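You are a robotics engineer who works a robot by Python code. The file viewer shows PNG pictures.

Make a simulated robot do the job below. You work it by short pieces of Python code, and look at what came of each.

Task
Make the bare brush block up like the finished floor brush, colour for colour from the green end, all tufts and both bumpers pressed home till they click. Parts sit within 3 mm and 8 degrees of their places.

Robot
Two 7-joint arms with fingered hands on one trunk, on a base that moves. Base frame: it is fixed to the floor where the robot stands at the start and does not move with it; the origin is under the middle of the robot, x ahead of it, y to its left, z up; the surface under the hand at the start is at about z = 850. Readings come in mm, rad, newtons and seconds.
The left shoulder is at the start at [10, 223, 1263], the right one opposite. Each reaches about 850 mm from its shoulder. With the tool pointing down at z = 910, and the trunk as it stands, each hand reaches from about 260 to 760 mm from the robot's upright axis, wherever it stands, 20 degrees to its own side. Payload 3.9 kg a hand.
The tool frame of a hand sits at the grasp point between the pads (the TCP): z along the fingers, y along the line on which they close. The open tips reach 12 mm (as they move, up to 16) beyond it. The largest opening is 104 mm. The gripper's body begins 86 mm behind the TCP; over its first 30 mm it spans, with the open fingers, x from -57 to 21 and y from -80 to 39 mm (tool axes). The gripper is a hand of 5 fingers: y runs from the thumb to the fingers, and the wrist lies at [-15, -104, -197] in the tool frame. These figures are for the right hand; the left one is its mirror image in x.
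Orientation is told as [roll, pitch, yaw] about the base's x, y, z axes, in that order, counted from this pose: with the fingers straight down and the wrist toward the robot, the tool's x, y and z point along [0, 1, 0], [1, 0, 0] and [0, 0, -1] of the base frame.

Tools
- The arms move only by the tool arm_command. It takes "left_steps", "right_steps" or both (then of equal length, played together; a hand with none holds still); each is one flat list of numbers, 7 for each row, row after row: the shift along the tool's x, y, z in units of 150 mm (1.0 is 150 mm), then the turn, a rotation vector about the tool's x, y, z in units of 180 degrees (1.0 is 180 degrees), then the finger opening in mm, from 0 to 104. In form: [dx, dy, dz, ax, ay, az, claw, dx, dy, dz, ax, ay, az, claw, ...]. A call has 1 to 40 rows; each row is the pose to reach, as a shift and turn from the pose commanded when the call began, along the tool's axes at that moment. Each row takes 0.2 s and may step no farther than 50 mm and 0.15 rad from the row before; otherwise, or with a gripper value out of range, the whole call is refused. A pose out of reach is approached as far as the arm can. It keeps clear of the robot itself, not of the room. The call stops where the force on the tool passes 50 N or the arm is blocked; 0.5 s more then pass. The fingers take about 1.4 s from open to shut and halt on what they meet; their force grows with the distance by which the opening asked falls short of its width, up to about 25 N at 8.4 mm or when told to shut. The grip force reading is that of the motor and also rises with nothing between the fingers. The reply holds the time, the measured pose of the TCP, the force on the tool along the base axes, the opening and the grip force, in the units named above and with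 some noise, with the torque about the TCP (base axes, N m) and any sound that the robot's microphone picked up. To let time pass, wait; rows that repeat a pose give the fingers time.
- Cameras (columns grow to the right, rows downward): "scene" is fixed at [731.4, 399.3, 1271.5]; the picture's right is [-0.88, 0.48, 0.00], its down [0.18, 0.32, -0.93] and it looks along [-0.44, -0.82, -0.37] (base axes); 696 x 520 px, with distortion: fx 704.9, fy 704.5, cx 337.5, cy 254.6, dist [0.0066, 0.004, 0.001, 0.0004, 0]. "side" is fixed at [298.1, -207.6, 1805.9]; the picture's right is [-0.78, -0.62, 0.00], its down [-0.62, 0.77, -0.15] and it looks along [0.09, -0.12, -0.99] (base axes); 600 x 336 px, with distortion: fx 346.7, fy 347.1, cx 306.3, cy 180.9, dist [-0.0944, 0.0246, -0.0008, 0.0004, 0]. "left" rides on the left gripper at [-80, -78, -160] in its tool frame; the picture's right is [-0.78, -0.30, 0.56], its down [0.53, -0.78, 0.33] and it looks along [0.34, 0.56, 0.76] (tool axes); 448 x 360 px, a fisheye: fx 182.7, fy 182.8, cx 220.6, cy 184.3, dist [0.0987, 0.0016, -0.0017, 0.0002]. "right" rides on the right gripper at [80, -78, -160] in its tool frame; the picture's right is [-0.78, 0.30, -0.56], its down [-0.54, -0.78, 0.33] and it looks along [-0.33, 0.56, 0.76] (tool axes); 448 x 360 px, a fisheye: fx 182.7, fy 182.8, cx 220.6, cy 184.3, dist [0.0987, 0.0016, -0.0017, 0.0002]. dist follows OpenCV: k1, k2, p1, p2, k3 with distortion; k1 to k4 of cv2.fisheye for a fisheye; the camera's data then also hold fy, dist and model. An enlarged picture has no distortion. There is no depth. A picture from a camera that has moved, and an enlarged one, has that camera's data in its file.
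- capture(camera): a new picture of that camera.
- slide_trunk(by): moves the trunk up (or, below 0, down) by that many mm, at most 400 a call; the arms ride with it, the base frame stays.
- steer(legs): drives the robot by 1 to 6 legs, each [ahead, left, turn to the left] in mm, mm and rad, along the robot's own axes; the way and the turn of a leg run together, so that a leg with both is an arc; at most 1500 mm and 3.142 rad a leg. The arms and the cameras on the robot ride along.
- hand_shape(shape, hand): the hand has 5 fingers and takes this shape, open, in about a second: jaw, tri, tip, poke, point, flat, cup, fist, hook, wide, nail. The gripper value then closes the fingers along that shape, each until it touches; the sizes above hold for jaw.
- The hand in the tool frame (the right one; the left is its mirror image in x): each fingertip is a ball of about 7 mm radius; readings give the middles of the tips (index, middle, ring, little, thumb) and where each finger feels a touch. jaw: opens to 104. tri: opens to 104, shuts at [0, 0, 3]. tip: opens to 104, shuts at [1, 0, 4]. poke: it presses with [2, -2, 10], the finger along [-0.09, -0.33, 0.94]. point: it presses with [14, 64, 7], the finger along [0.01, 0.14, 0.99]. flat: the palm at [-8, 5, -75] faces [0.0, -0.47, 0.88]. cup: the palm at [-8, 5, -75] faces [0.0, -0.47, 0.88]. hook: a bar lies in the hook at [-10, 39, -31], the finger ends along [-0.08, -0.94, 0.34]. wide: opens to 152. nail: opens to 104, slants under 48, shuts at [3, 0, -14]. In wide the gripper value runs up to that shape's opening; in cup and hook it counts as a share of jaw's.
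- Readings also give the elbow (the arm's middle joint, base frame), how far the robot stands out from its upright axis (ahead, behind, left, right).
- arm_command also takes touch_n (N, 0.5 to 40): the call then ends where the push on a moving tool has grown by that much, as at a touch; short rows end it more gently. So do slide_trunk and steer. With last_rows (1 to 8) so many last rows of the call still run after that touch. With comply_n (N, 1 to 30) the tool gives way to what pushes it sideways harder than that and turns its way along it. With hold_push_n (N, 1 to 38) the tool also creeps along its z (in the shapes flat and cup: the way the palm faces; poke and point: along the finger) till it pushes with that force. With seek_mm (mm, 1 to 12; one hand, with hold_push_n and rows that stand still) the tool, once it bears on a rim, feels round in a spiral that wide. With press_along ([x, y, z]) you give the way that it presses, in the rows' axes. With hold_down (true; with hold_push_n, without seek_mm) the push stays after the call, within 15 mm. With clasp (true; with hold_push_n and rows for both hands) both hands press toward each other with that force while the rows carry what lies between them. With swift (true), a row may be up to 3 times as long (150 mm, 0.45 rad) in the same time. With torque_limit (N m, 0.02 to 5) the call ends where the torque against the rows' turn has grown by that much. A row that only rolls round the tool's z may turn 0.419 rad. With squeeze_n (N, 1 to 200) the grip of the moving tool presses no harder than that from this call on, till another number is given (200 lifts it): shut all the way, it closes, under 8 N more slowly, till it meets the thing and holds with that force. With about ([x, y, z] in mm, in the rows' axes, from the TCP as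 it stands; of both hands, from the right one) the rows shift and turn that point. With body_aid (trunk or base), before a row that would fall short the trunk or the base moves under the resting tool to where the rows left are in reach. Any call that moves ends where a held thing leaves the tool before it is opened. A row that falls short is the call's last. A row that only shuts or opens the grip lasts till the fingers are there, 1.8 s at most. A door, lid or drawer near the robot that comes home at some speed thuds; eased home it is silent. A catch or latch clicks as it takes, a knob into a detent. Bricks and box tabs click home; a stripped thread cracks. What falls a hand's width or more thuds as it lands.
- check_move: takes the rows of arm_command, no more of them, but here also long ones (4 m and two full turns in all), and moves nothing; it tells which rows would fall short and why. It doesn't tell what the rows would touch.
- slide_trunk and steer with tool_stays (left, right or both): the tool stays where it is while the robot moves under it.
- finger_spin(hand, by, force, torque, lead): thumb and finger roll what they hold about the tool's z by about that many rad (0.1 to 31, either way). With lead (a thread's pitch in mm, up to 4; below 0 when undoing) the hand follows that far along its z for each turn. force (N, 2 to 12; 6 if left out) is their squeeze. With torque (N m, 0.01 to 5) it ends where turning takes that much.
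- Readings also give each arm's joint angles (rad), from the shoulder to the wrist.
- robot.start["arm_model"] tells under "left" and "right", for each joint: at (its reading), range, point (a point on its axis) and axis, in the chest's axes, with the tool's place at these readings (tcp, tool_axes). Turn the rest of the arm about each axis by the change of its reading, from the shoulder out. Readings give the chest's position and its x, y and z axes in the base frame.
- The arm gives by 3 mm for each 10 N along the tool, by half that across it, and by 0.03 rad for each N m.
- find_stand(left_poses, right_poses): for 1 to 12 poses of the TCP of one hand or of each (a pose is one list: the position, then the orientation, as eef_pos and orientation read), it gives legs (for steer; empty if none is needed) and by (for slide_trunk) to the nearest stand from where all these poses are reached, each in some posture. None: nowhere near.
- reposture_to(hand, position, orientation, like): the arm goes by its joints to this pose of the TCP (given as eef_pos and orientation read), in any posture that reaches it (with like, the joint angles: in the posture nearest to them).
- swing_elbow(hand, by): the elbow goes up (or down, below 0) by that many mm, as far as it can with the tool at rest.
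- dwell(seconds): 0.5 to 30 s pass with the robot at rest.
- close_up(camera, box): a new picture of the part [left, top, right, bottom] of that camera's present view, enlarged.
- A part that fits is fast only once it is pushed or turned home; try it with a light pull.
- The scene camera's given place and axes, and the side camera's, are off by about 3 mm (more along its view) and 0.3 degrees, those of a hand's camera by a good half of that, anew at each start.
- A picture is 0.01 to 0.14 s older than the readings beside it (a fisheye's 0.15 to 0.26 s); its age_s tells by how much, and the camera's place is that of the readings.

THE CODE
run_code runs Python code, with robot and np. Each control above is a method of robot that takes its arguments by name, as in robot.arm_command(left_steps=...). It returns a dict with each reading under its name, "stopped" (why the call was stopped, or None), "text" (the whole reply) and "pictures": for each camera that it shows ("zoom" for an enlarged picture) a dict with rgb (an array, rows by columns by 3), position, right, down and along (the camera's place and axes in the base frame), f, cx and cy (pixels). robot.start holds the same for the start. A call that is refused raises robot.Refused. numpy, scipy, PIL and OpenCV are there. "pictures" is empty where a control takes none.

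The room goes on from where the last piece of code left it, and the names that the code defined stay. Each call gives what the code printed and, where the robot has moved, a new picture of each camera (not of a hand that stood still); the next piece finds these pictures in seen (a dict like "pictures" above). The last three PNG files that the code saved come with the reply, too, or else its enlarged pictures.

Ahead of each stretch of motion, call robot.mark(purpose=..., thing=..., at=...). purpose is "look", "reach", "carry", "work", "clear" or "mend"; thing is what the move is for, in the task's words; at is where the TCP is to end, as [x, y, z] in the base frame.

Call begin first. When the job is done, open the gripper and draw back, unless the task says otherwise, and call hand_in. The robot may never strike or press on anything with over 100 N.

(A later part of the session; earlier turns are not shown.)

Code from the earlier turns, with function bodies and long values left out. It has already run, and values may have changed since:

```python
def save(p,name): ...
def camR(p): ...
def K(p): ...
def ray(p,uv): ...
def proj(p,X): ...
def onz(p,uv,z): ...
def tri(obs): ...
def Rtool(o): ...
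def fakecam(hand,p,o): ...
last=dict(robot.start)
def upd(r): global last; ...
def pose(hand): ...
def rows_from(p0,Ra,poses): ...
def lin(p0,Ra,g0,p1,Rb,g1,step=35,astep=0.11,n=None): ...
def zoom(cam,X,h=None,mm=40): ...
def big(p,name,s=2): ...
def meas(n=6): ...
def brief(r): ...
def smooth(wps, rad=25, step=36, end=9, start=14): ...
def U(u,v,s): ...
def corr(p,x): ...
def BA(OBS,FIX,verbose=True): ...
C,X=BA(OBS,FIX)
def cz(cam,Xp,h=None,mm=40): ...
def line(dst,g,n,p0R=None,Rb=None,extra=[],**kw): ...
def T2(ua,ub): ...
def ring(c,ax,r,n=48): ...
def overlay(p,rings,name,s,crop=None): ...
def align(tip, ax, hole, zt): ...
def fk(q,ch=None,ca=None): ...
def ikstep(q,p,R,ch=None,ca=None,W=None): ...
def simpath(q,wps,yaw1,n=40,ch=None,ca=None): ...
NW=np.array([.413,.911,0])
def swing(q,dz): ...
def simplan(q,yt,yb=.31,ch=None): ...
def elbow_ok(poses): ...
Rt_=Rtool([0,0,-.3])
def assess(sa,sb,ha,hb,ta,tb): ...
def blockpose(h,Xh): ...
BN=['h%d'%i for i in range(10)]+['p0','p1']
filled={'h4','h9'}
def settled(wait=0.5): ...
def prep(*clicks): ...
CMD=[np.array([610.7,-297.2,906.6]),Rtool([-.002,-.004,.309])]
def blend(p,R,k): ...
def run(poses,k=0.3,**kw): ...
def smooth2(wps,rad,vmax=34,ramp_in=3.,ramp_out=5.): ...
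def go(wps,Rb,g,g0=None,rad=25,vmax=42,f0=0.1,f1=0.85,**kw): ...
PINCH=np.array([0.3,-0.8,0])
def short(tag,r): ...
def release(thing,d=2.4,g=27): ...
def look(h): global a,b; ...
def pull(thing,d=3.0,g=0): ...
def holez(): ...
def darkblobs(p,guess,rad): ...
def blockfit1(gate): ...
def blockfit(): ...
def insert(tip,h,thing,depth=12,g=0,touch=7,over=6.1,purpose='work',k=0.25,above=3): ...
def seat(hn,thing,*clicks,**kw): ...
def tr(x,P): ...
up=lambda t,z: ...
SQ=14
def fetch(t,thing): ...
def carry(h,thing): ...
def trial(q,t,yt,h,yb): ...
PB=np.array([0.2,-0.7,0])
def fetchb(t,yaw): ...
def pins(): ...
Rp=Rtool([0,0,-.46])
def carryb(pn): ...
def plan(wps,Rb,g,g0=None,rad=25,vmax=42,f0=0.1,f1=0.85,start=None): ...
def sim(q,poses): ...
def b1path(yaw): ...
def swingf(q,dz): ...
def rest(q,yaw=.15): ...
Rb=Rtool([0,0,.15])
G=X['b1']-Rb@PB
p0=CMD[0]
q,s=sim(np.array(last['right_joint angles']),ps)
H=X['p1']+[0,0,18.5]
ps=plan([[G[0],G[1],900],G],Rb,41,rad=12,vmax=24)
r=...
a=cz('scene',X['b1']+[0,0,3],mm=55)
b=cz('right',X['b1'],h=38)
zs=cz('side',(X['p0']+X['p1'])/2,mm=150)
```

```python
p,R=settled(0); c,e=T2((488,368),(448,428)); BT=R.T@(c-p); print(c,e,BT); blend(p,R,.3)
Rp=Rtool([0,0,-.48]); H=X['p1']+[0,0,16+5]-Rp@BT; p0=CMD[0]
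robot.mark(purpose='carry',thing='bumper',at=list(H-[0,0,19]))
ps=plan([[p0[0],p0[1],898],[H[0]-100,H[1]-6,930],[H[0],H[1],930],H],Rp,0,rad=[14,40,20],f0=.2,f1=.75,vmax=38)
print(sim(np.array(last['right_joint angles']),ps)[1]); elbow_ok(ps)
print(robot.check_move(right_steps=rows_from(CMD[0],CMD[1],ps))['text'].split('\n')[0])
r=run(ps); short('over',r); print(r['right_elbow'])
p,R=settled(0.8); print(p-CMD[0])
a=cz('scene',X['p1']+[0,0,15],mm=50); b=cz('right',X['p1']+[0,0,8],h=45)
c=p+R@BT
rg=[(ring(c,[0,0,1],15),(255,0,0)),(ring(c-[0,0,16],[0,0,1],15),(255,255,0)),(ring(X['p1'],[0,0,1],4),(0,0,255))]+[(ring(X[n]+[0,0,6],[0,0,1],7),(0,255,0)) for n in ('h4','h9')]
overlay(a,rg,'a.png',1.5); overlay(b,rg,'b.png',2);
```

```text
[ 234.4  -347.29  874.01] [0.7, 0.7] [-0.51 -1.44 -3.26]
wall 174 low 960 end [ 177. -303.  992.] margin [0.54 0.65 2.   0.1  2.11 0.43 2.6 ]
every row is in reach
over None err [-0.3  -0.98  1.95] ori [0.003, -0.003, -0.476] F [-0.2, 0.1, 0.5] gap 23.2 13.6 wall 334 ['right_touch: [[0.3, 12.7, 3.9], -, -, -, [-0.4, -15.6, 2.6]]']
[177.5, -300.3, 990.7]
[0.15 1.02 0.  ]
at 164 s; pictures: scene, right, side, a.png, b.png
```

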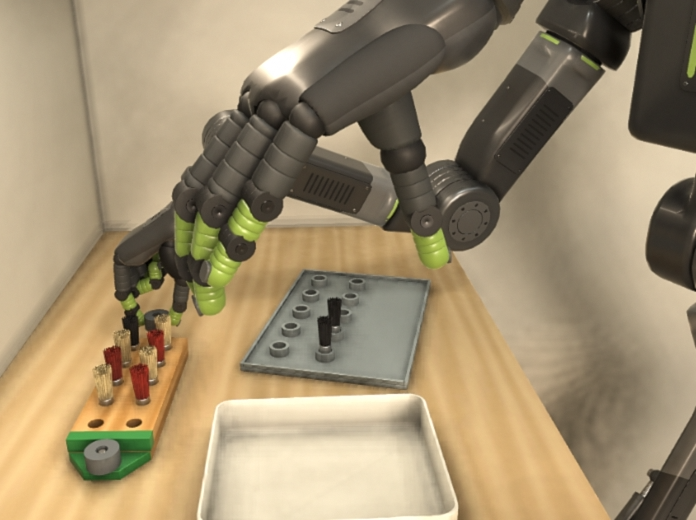

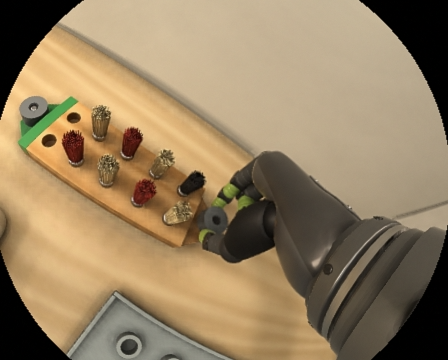

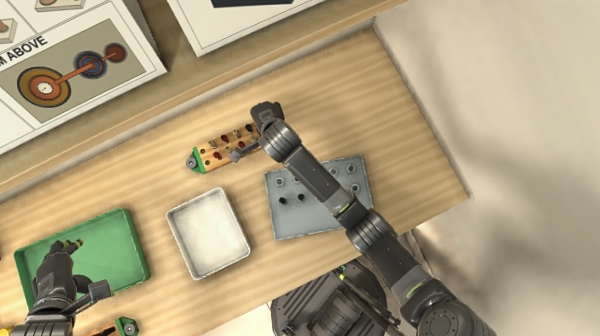

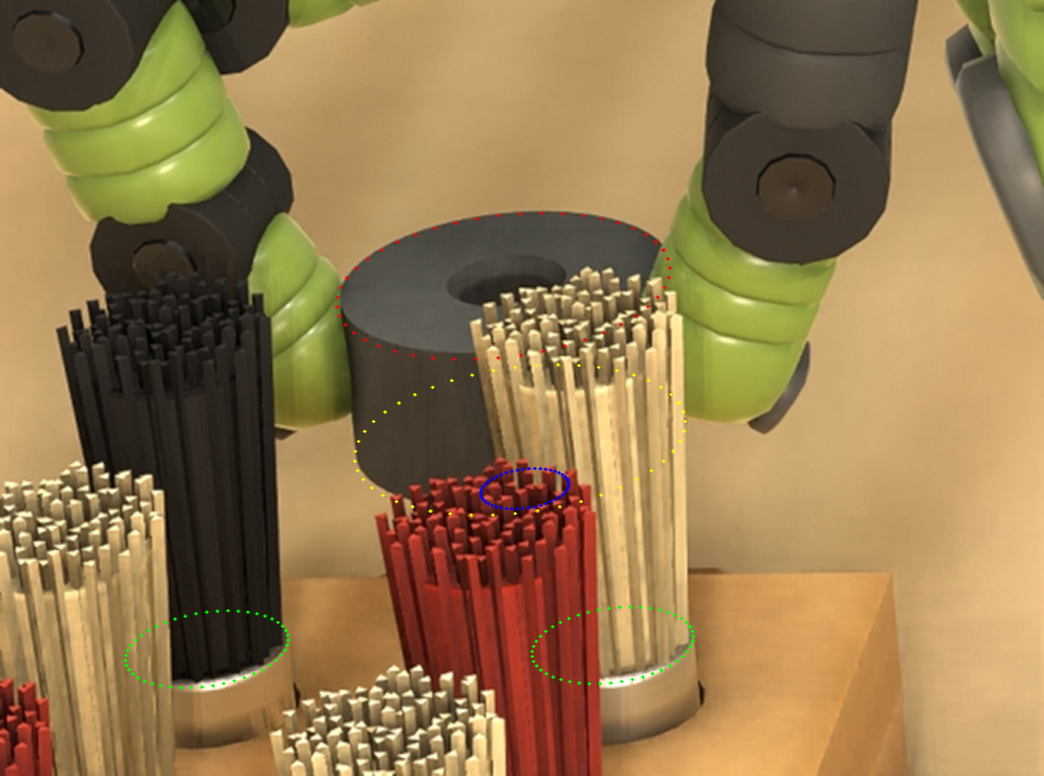

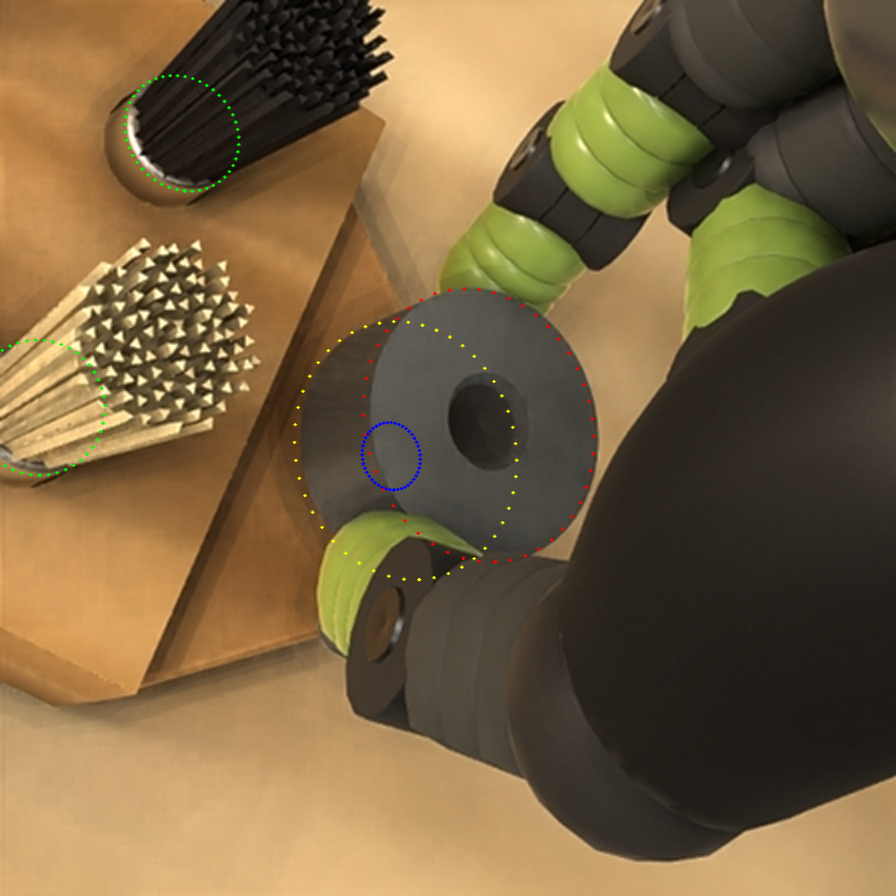

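```python
c2,e=T2((506,281),(487,422)); print(c2-c,e)
r=insert((c+c2)/2-[0,0,16],X['p1'],'bumper',depth=14.1,k=.3,above=2)
if 'heard' in r['text']: r=pull('bumper',3.4+0.4*max(0,r['right_force'][2]))
big(cz('scene',X['p1']+[0,0,10],mm=50),'a.png',1.2); big(cz('right',X['p1'],h=42),'b.png',1.8)
```

```text
[-0.22 -0.35  0.2 ] [0.1, 0.1]
command shift [ 0.18  0.19 -5.69]
press None err [-0.93 -0.69  3.15] ori [0.006, -0.005, -0.476] F [0.4, -0.5, 7.2] gap 23.2 14.1 wall 333 ['right_touch: [[0.5, 13.4, 4.0], -, -, -, [0.8, -16.4, 2.8]]', 'heard: snap']
off expected home [-0.93 -0.69  0.15]
pull None err [-2.03  0.01 -3.03] ori [0.003, 0.0, -0.476] F [0.39, -0.02, -1.26] gap 22.9 13.8 wall 333 ['right_touch: [[0.4, 12.4, 4.5], -, -, -, [-0.1, -16.3, 2.6]]']
at 167 s; pictures: scene, right, side, a.png, b.png
```

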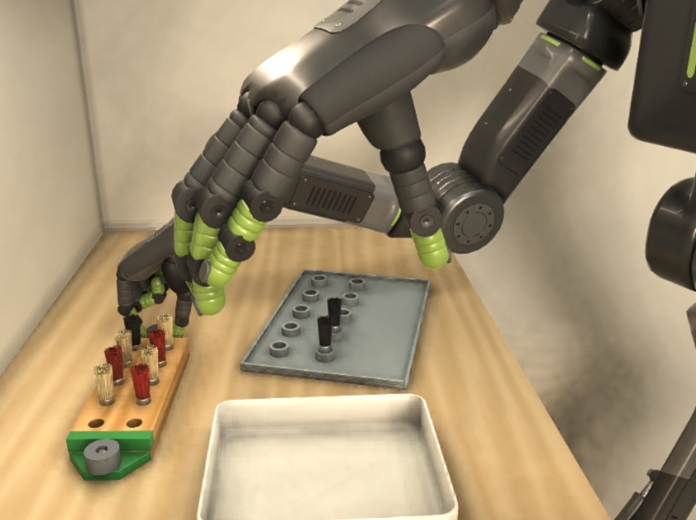

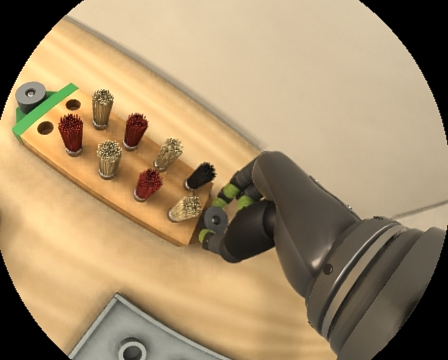

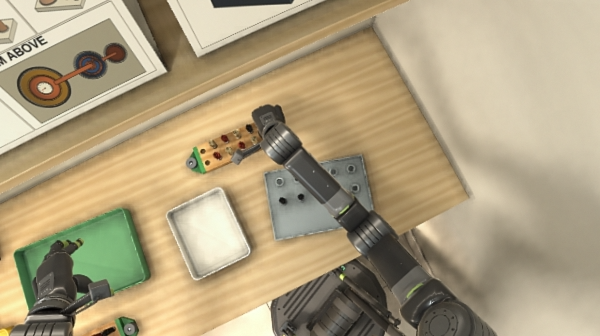

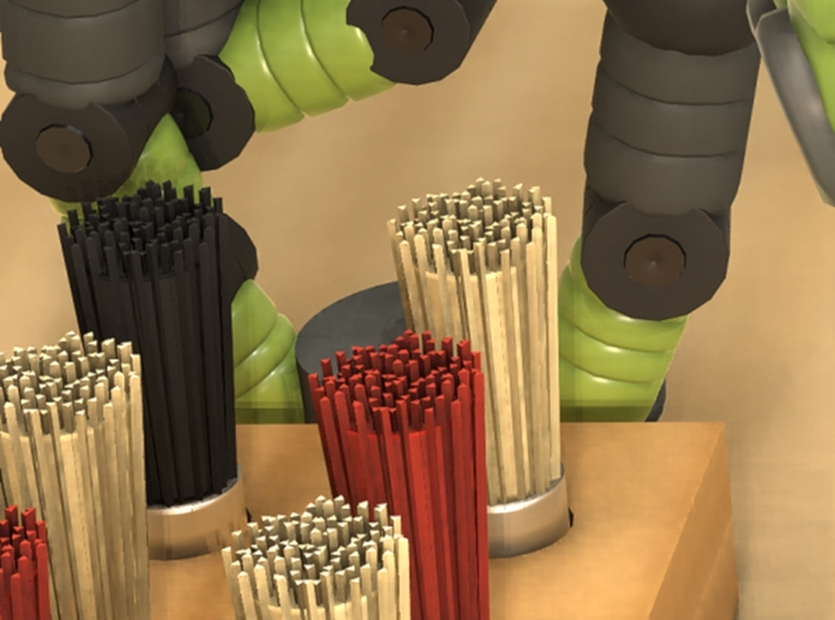

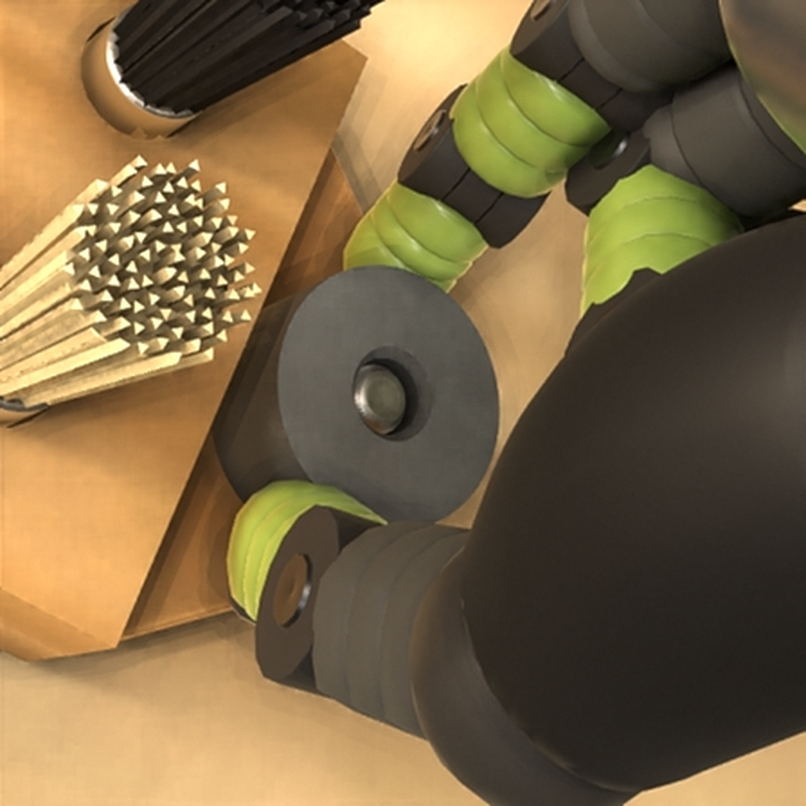

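```python
def elbow_ok(poses):
    q=np.array(last['right_joint angles']); E=[]
    for p,R,g in poses:
        q=ikstep(q,np.array(p),R); E.append(fk(q)[2][3])
    E=np.array(E); w=(E@NW).min()+535; low=E[:,2].min()
    if w<150 or low<935: raise RuntimeError('elbow too near: wall %.0f z %.0f'%(w,low))
def fetch(t,thing,g0=27):
    G=X[t]-Rt_@PINCH; G[2]=900.5; p0=CMD[0]
    robot.mark(purpose='reach',thing=thing,at=list(G))
    r=go([[p0[0],p0[1],956],[G[0],G[1],956],G],Rt_,27,g0=g0,rad=[26,32],f0=.2); short('down',r); print(r['right_elbow'])
    if r['stopped'] or np.hypot(*r['err'][:2])>4.5: return False
    r=run([(G,Rt_,27),(G,Rt_,0)] if np.linalg.norm((CMD[0]-G)[:2])>.8 else [(CMD[0],CMD[1],0)],squeeze_n=SQ); short('grip',r)
    return (not r['stopped']) and 6<r['right_finger_gap']<17
release('bumper',2.2,g=41)
if fetch('t6','black tuft',g0=41):
    blockfit(); carry('h0','black tuft'); print(last['right_elbow'],last['right_joint angles']); look('h0')
```

```text
release None err [-1.73  0.31 -0.93] ori [0.003, -0.002, -0.476] F [0.6, 0.9, -0.1] gap 40.4 0.1 wall 333 []
down None err [ 0.04 -1.19 -1.1 ] ori [0.002, 0.0, -0.305] F [-0.1, -1.0, -0.1] gap 27.0 0.1 wall 268 []
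[5.8, -294.7, 940.8]
grip None err [-0.07 -0.43 -0.67] ori [0.002, -0.002, -0.305] F [0.21, 0.04, 0.09] gap 12.4 14.0 wall 268 ['right_touch: [[1.4, 5.5, 3.6], -, -, -, [0.0, -9.6, 2.2]]']
block (4, np.float64(0.05)) centre [ 613.52 -256.4   875.01] heading 61.9 (start 609.2,-255.1; 65.5)
over None err [-2.37 -0.53 -2.08] ori [-0.004, 0.007, 0.311] F [-0.1, 0.8, -0.4] gap 10.5 13.6 wall 387 ['right_touch: [[1.2, 6.5, 4.5], -, -, -, [0.1, -10.0, 1.4]]']
[270.0, -284.0, 1070.3] [0.876, 0.202, -0.311, 0.991, 0.48, -1.175, -0.173]
settled-cmd [ 0.2   0.56 -0.67] cmd [ 663.56 -201.63  924.56]
at 177 s; pictures: scene, right, side, a.png, b.png
```

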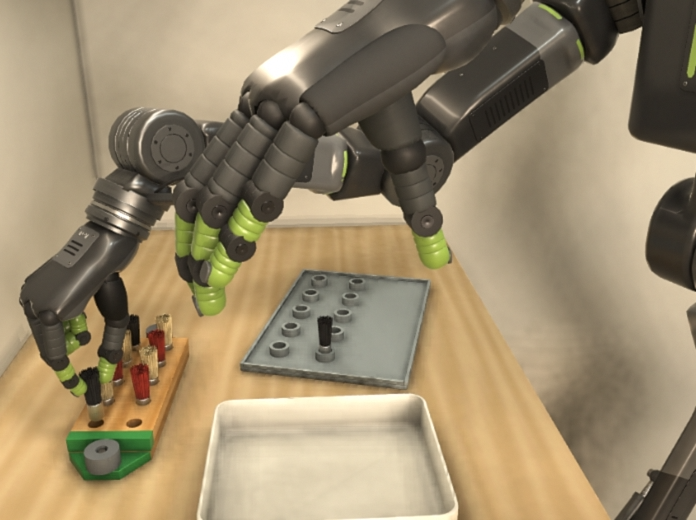

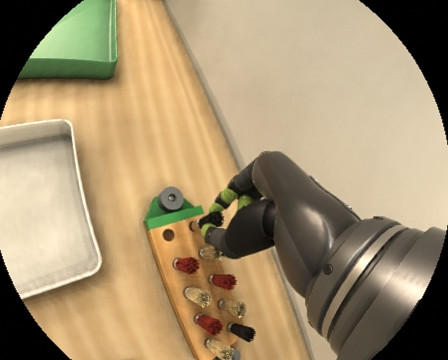

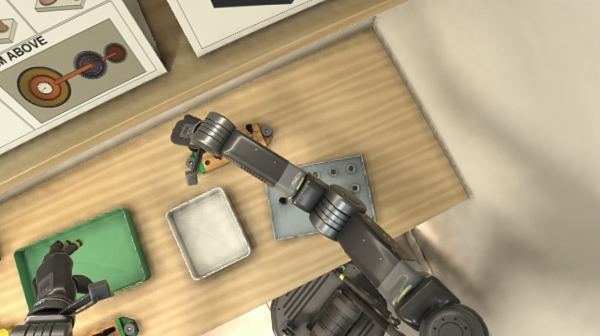

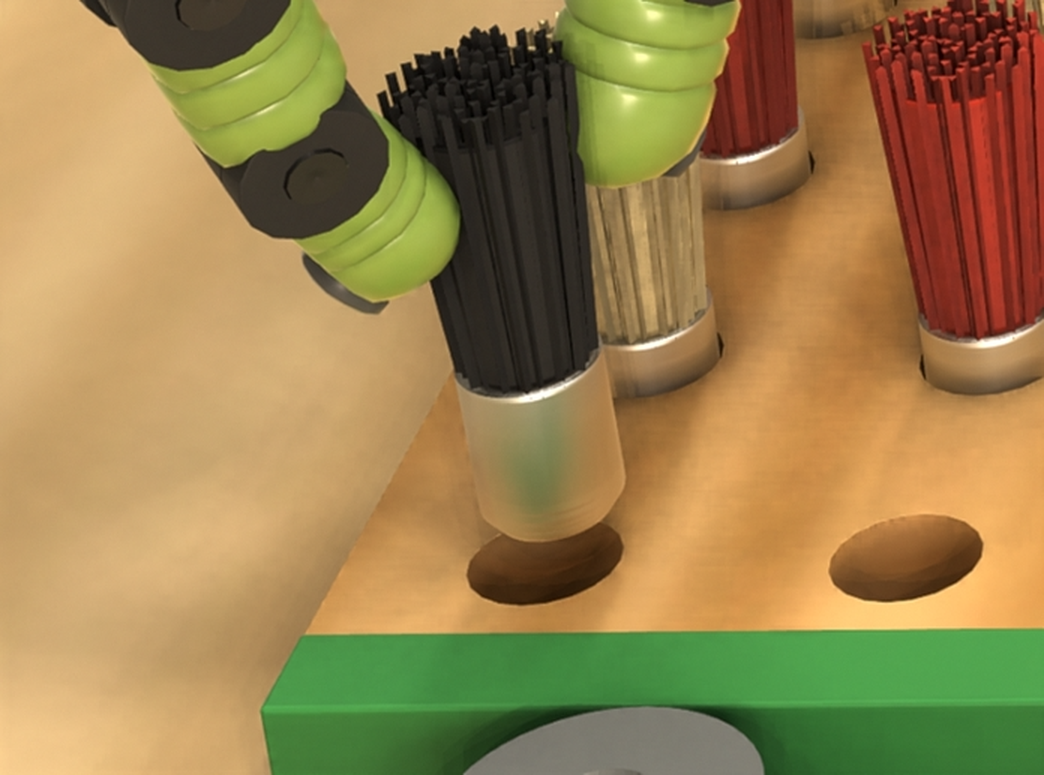

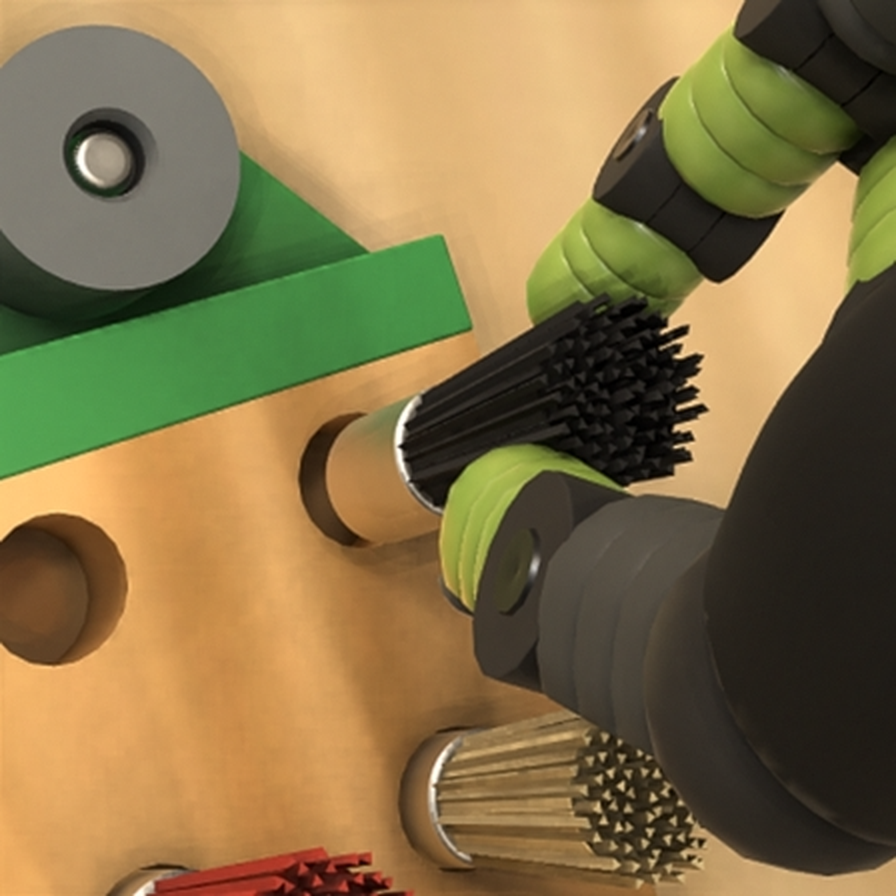

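```python
seat('h0','black tuft',(552,493.5),(385,480),(545.5,561),(361,480),(477,78),(630,392),k=.35)
```

```text
tip [ 661.69 -202.15  879.85] hole [ 663.23 -202.03  874.83] shift [ 1.54  0.12 -5.02] tilt 1.3 [0.02 0.01 1.  ] [0.1, 0.1] [0.0, 0.0] [0.1, 0.1]
moved since [ 0. -0.  0.]
vs model hole [-0.18 -0.6  -0.35] tip in tool [-0.24 -1.95 44.05]
command shift [ 1.71  0.97 -5.1 ]
press stopped in row 7 (right hand): the force on the tool changed by as much as was asked; the commanded pose now lies on the row's line, as far along as the tool got err [ 0.76  1.07 13.08] ori [-0.004, 0.0, 0.311] F [-0.4, -0.4, 2.6] gap 10.9 13.9 wall 393 ['right_touch: [[0.6, 5.8, 3.5], -, -, -, [0.3, -10.7, 1.8]]']
off expected home [ 0.76  1.07 10.08]
at 179 s; pictures: scene, right, side, c.png, a.png
```

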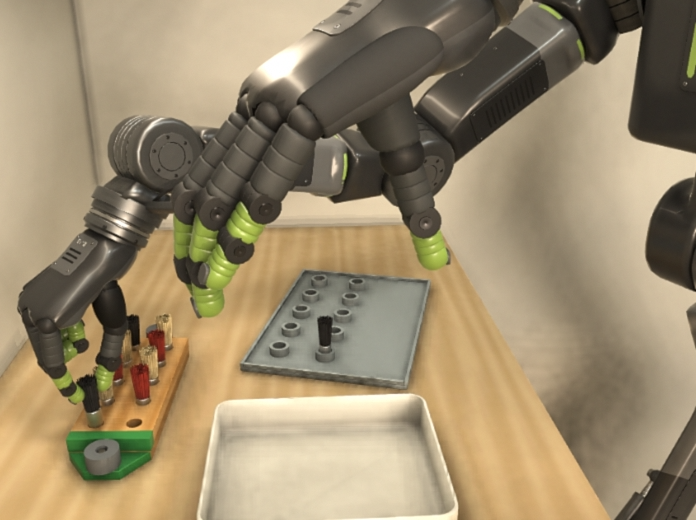

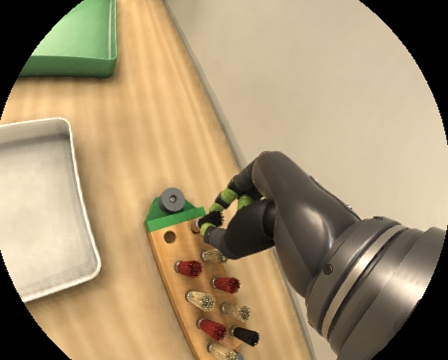

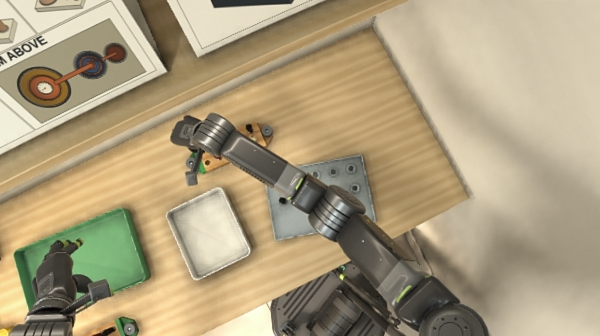

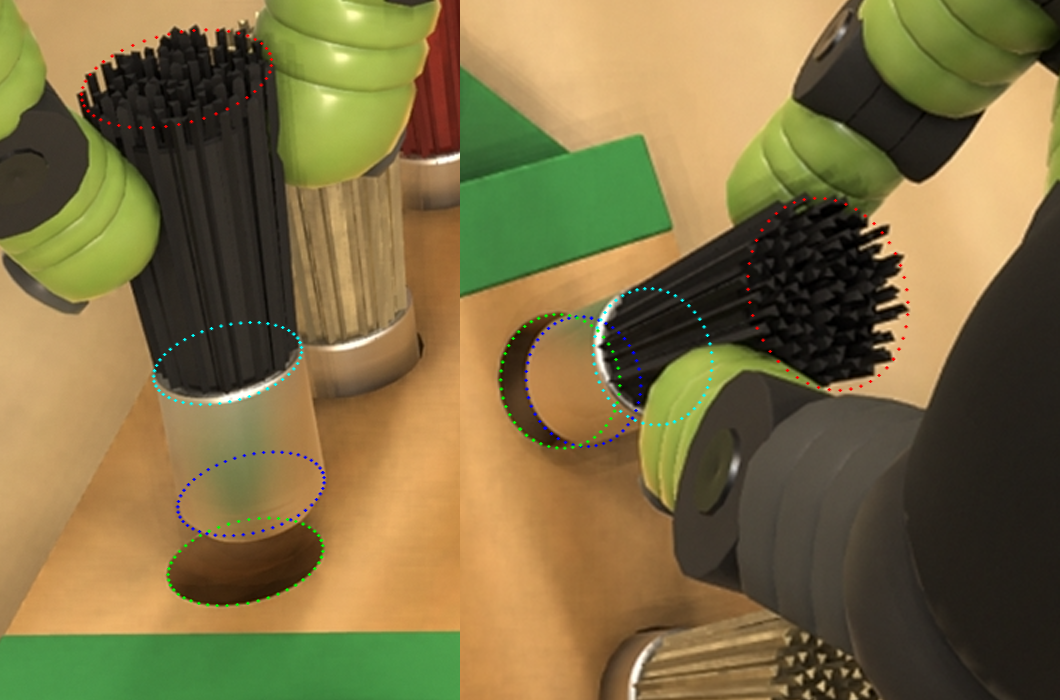

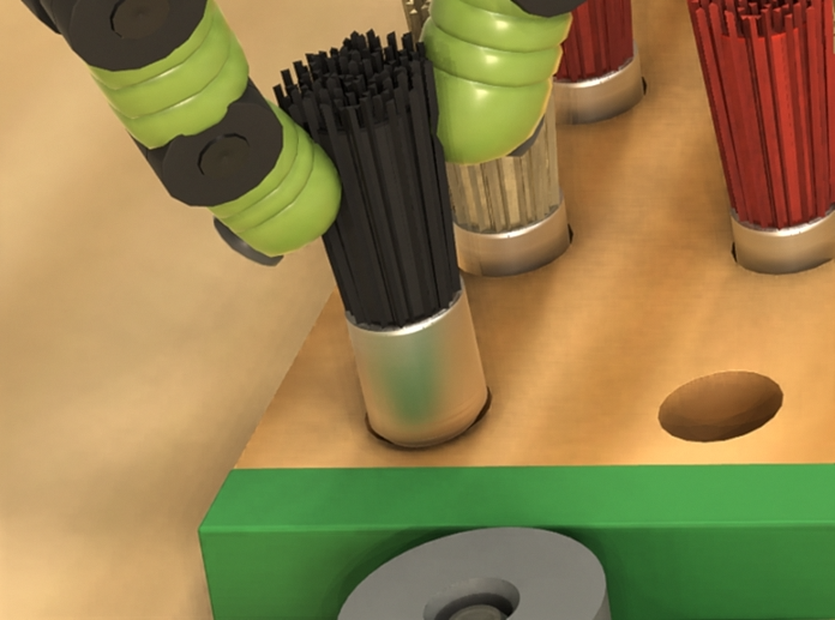

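```python
look('h0'); print(proj(a,X['h0'])*1.5,proj(b,X['h0'])*2,proj(b,X['h5'])*2)
```

```text
settled-cmd [2.41 0.45 0.15] cmd [ 665.34 -200.47  917.3 ]
[543.92 561.36] [344.44 464.75] [ 31.21 579.43]
at 179 s; pictures: a.png, b.png
```

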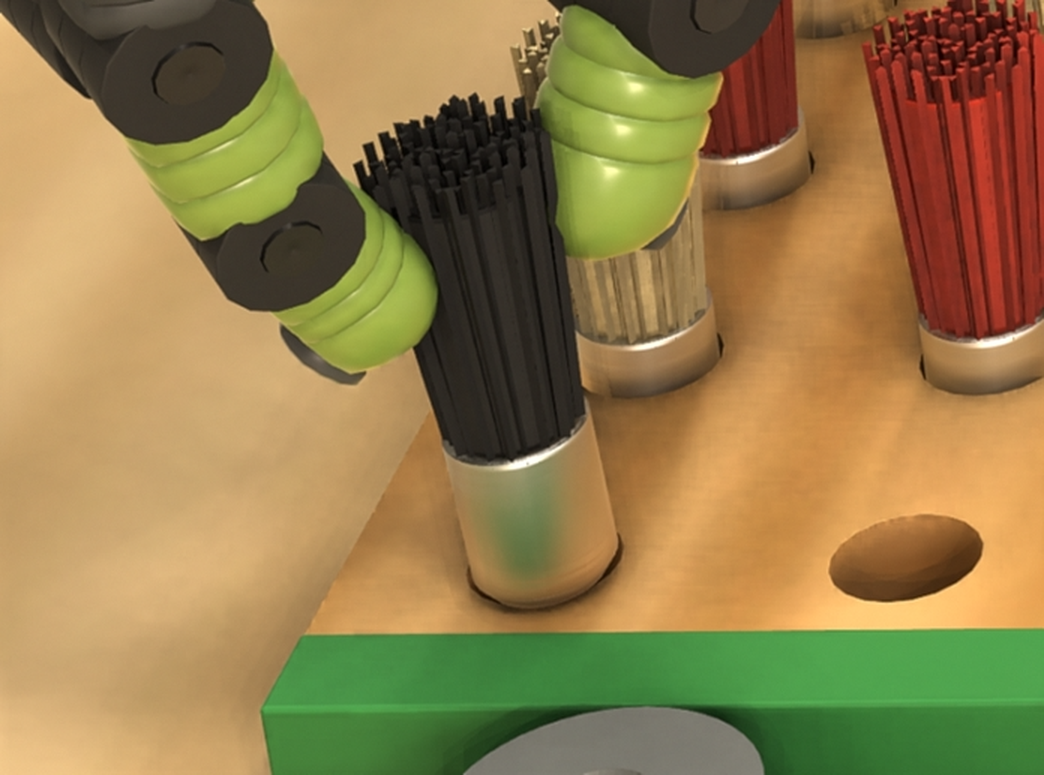

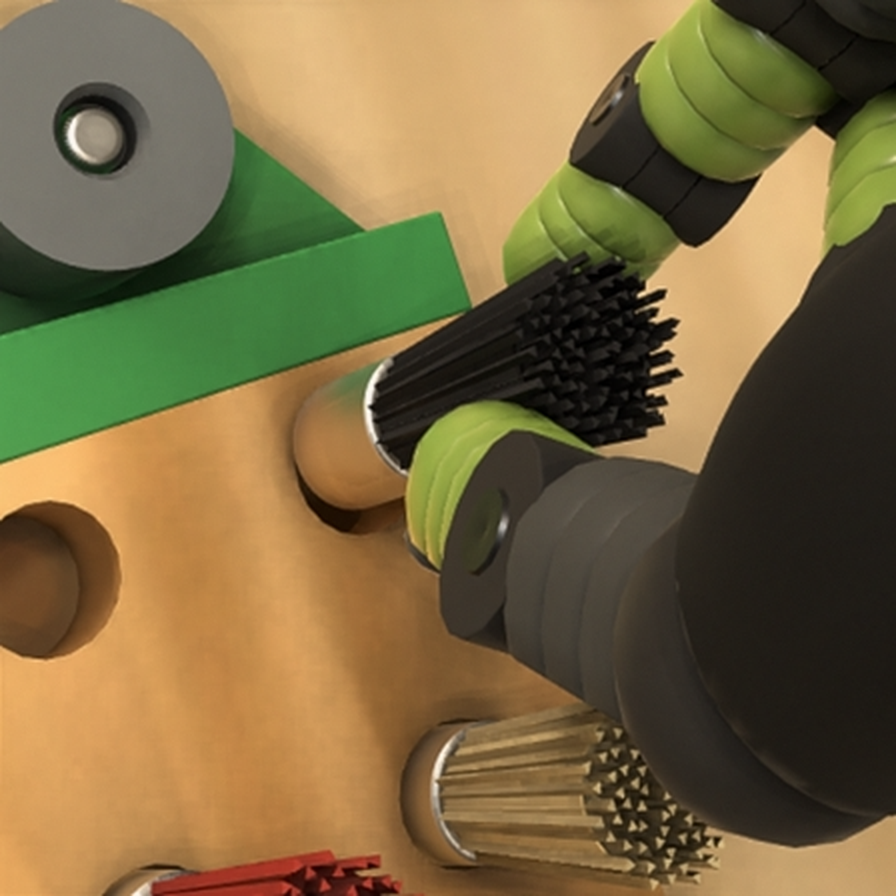

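```python
tip,ax,h=assess((543,555),(354,444),(545.5,561),(355,465),(454,145),(604,350))
d=h-tip; d[2]=0; d[0]-=0.4; print(d)
if np.linalg.norm(d)<3.5:
    p0,Ra=CMD[0].copy(),CMD[1]; pe=p0+d
    robot.mark(purpose='mend',thing='black tuft',at=list(pe-[0,0,10]))
    r=run([(p0+d*.3+[0,0,2],Ra,0),(pe+[0,0,2],Ra,0)]+[(pe-[0,0,k],Ra,0) for k in (1,4,7,10,13)],k=0,touch_n=7); short('press',r)
    if 'heard' in r['text']: r=pull('black tuft',3.2+0.4*max(0,r['right_force'][2])); filled.add('h0')
big(cz('scene',X['h0']+[0,0,18],mm=55),'a.png',1.2)
```

```text
tip [ 664.03 -199.74  875.05] hole [ 663.68 -201.97  875.26] shift [-0.35 -2.23  0.21] tilt 2.4 [ 0.04 -0.    1.  ] [0.6, 0.6] [0.6, 0.6] [0.2, 0.2]
[-0.75 -2.23  0.  ]
press None err [-0.99  1.9   1.6 ] ori [-0.004, 0.001, 0.309] F [-0.9, -0.9, 1.9] gap 10.8 13.9 wall 388 ['right_touch: [[1.6, 5.4, 3.5], -, -, -, [0.2, -10.1, 2.4]]', 'heard: snap']
pull None err [ 0.41  0.3  -2.26] ori [-0.003, 0.003, 0.312] F [-0.14, 0.36, -1.89] gap 10.8 14.3 wall 388 ['right_touch: [[1.5, 6.5, 3.4], -, -, -, [0.0, -10.4, 1.7]]']
at 182 s; pictures: scene, right, side, c.png, a.png
```

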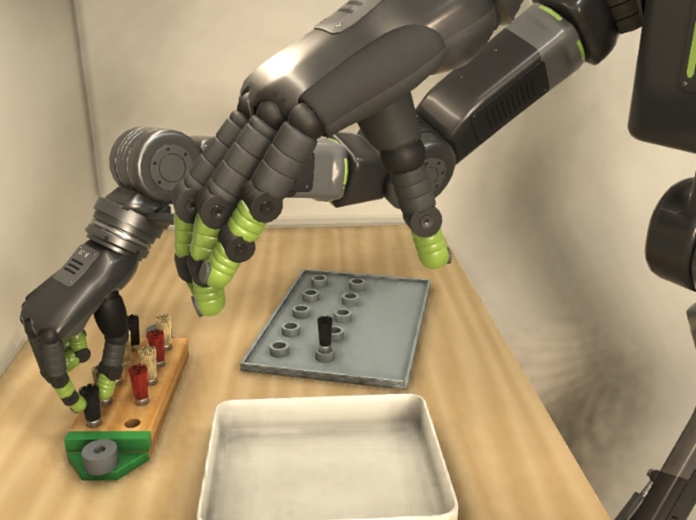

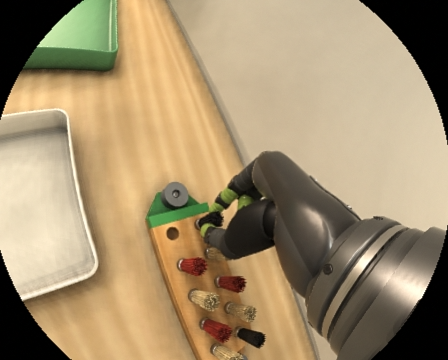

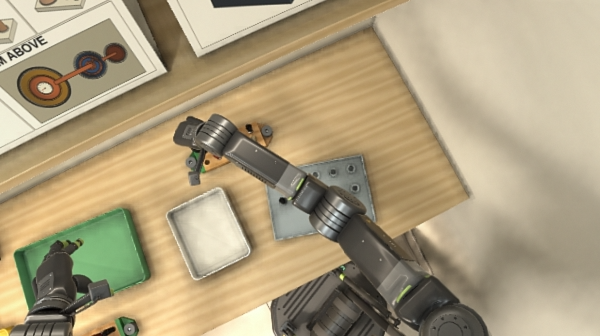

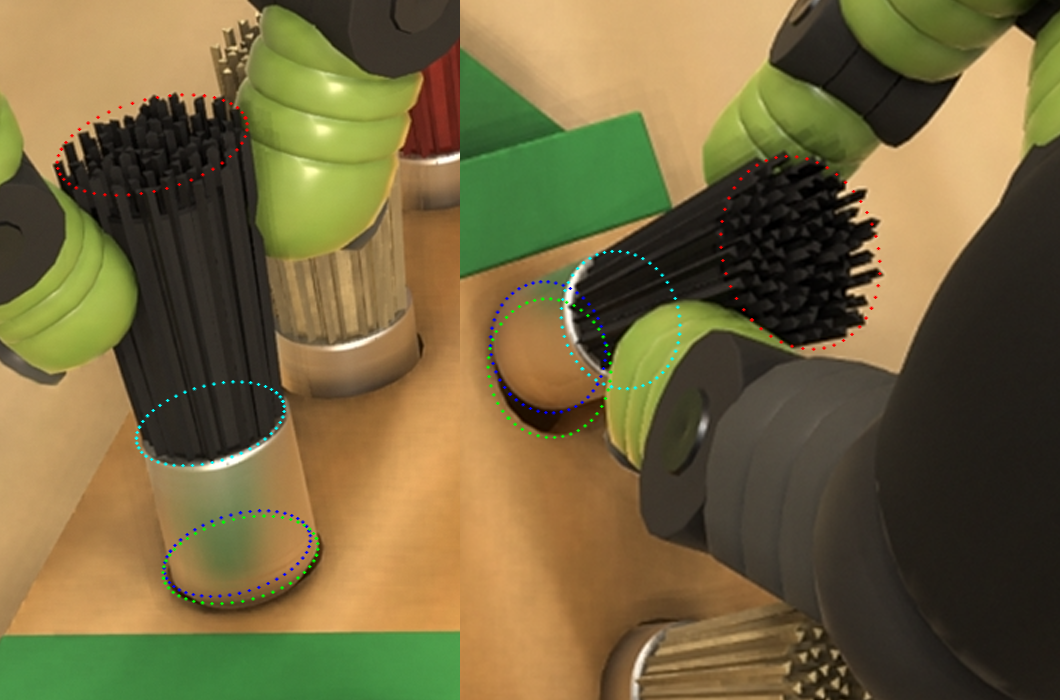

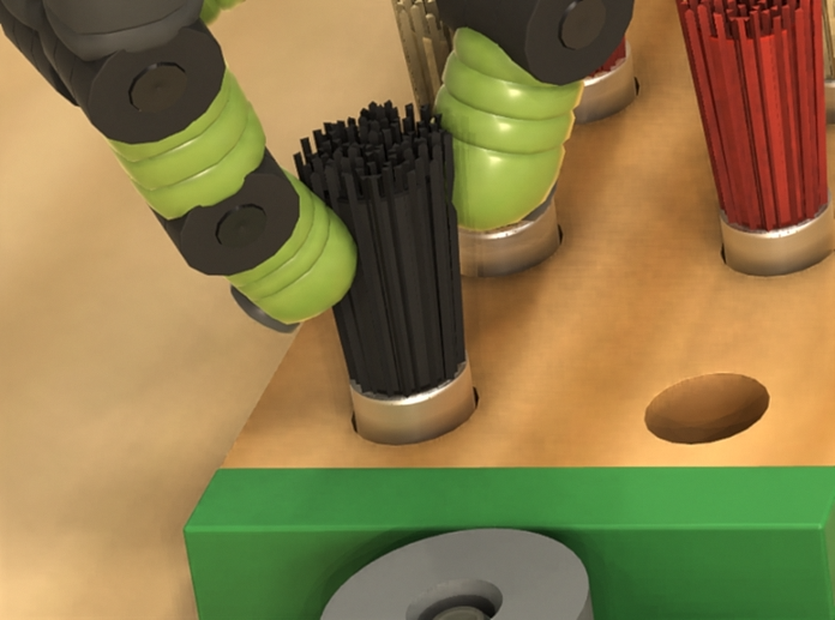

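```python
q=np.array(last['right_joint angles']); G=np.r_[X['t5'][:2],900]
print(sim(q,plan([[*CMD[0][:2],956],[*G[:2],956],G],Rt_,0))[1])
release('black tuft',2.4)
if fetch('t5','black tuft'):
    blockfit(); carry('h5','black tuft'); look('h5')
```

```text
wall 259 low 956 end [  54. -327.  956.] margin [1.23 0.6  2.26 0.29 2.37 0.22 2.37]
release None err [ 0.61  0.4  -2.26] ori [0.002, 0.005, 0.31] F [0.6, -0.4, 0.9] gap 30.5 0.0 wall 389 []
down None err [-1.76 -0.08 -1.4 ] ori [0.003, -0.002, -0.298] F [0.0, 0.1, -0.1] gap 30.5 0.2 wall 259 []
[49.1, -325.2, 951.1]
grip None err [-1.23  0.14 -0.78] ori [0.003, -0.003, -0.298] F [-0.08, -0.06, 0.14] gap 14.2 12.6 wall 259 ['right_touch: [[-1.4, 6.8, 3.2], -, -, -, [-0.8, -8.1, 2.2]]']
block (2, np.float64(0.04)) centre [ 614.84 -256.61  875.01] heading 61.9 (start 609.2,-255.1; 65.5)
over None err [ 1.18  1.07 -0.83] ori [0.0, 0.002, 0.305] F [0.5, -1.0, 0.3] gap 15.2 6.4 wall 376 ['right_touch: [[-0.9, 8.2, 3.4], -, -, -, [-1.0, -8.1, 1.6]]']
settled-cmd [0.45 1.49 0.92] cmd [ 634.18 -184.45  924.88]
at 192 s; pictures: scene, right, side, a.png, b.png
```

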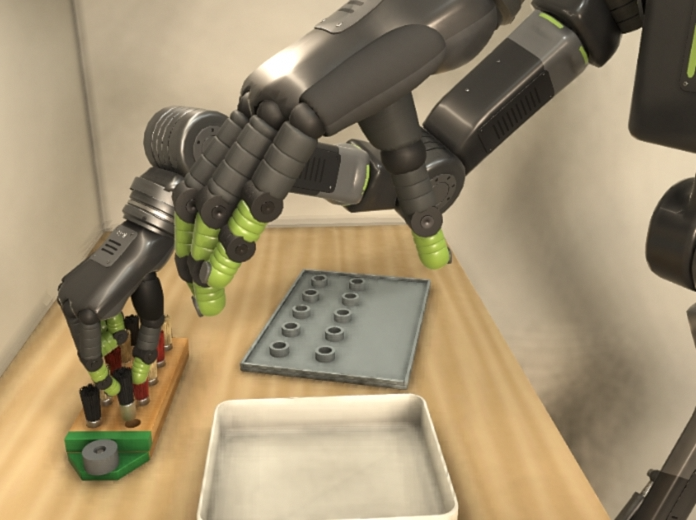

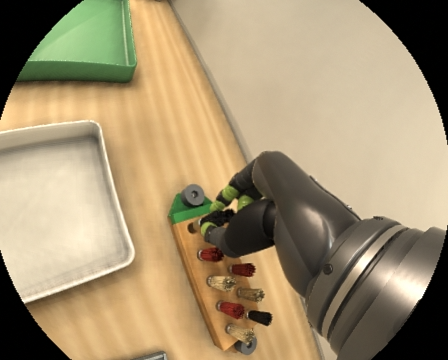

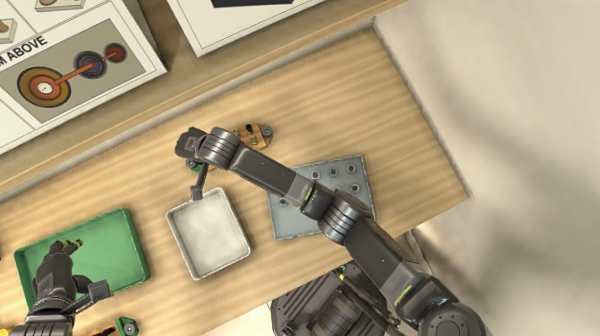

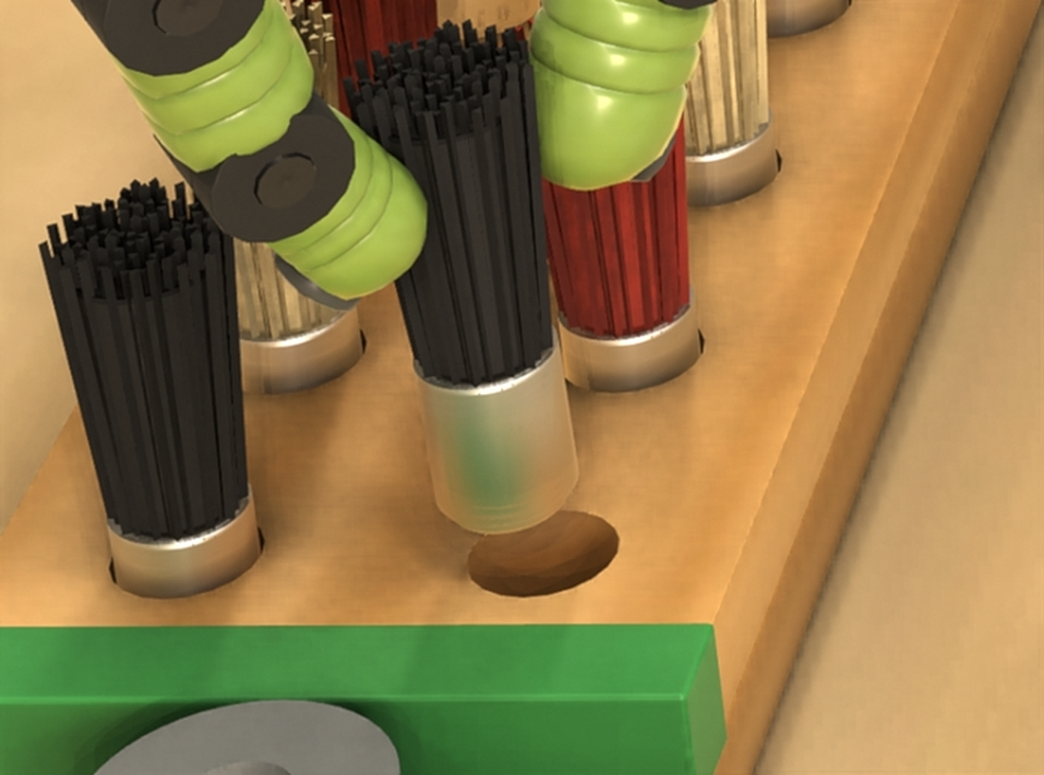

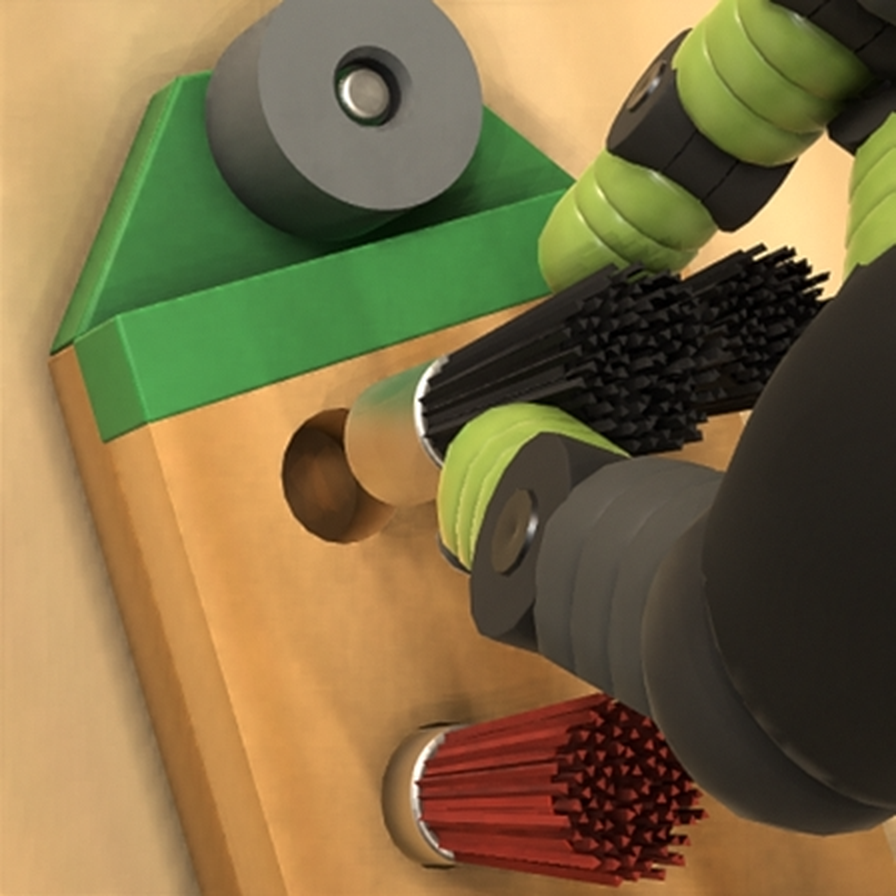

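```python
X['h5']=X['h5']+[-0.2,-0.5,0]
seat('h5','black tuft',(506,485.5),(404,440),(543.5,553.5),(343,476.5),(440,70),(645,358),k=.55)
```

```text
tip [ 635.6  -184.35  882.04] hole [ 632.37 -184.46  874.96] shift [-3.23 -0.11 -7.08] tilt 0.9 [ 0.01 -0.01  1.  ] [0.0, 0.0] [0.5, 0.5] [0.5, 0.5]
moved since [ 0. -0.  0.]
vs model hole [-0.4   0.77 -0.17] tip in tool [-1.51  0.63 43.77]
command shift [-2.66 -0.27 -6.49]
press None err [0.73 0.3  1.81] ori [0.0, 0.0, 0.305] F [-1.1, 0.3, 2.7] gap 13.8 10.6 wall 377 ['right_touch: [[-1.1, 7.7, 4.1], -, -, -, [-0.4, -8.2, 2.6]]', 'heard: snap']
off expected home [ 0.73  0.3  -1.19]
pull None err [ 0.73 -0.   -2.07] ori [0.0, 0.002, 0.305] F [-0.02, -0.63, -2.09] gap 13.5 13.9 wall 372 ['right_touch: [[0.3, 8.6, 2.6], -, -, -, [-1.0, -6.7, 2.2]]']
at 195 s; pictures: scene, right, side, c.png, a.png
```

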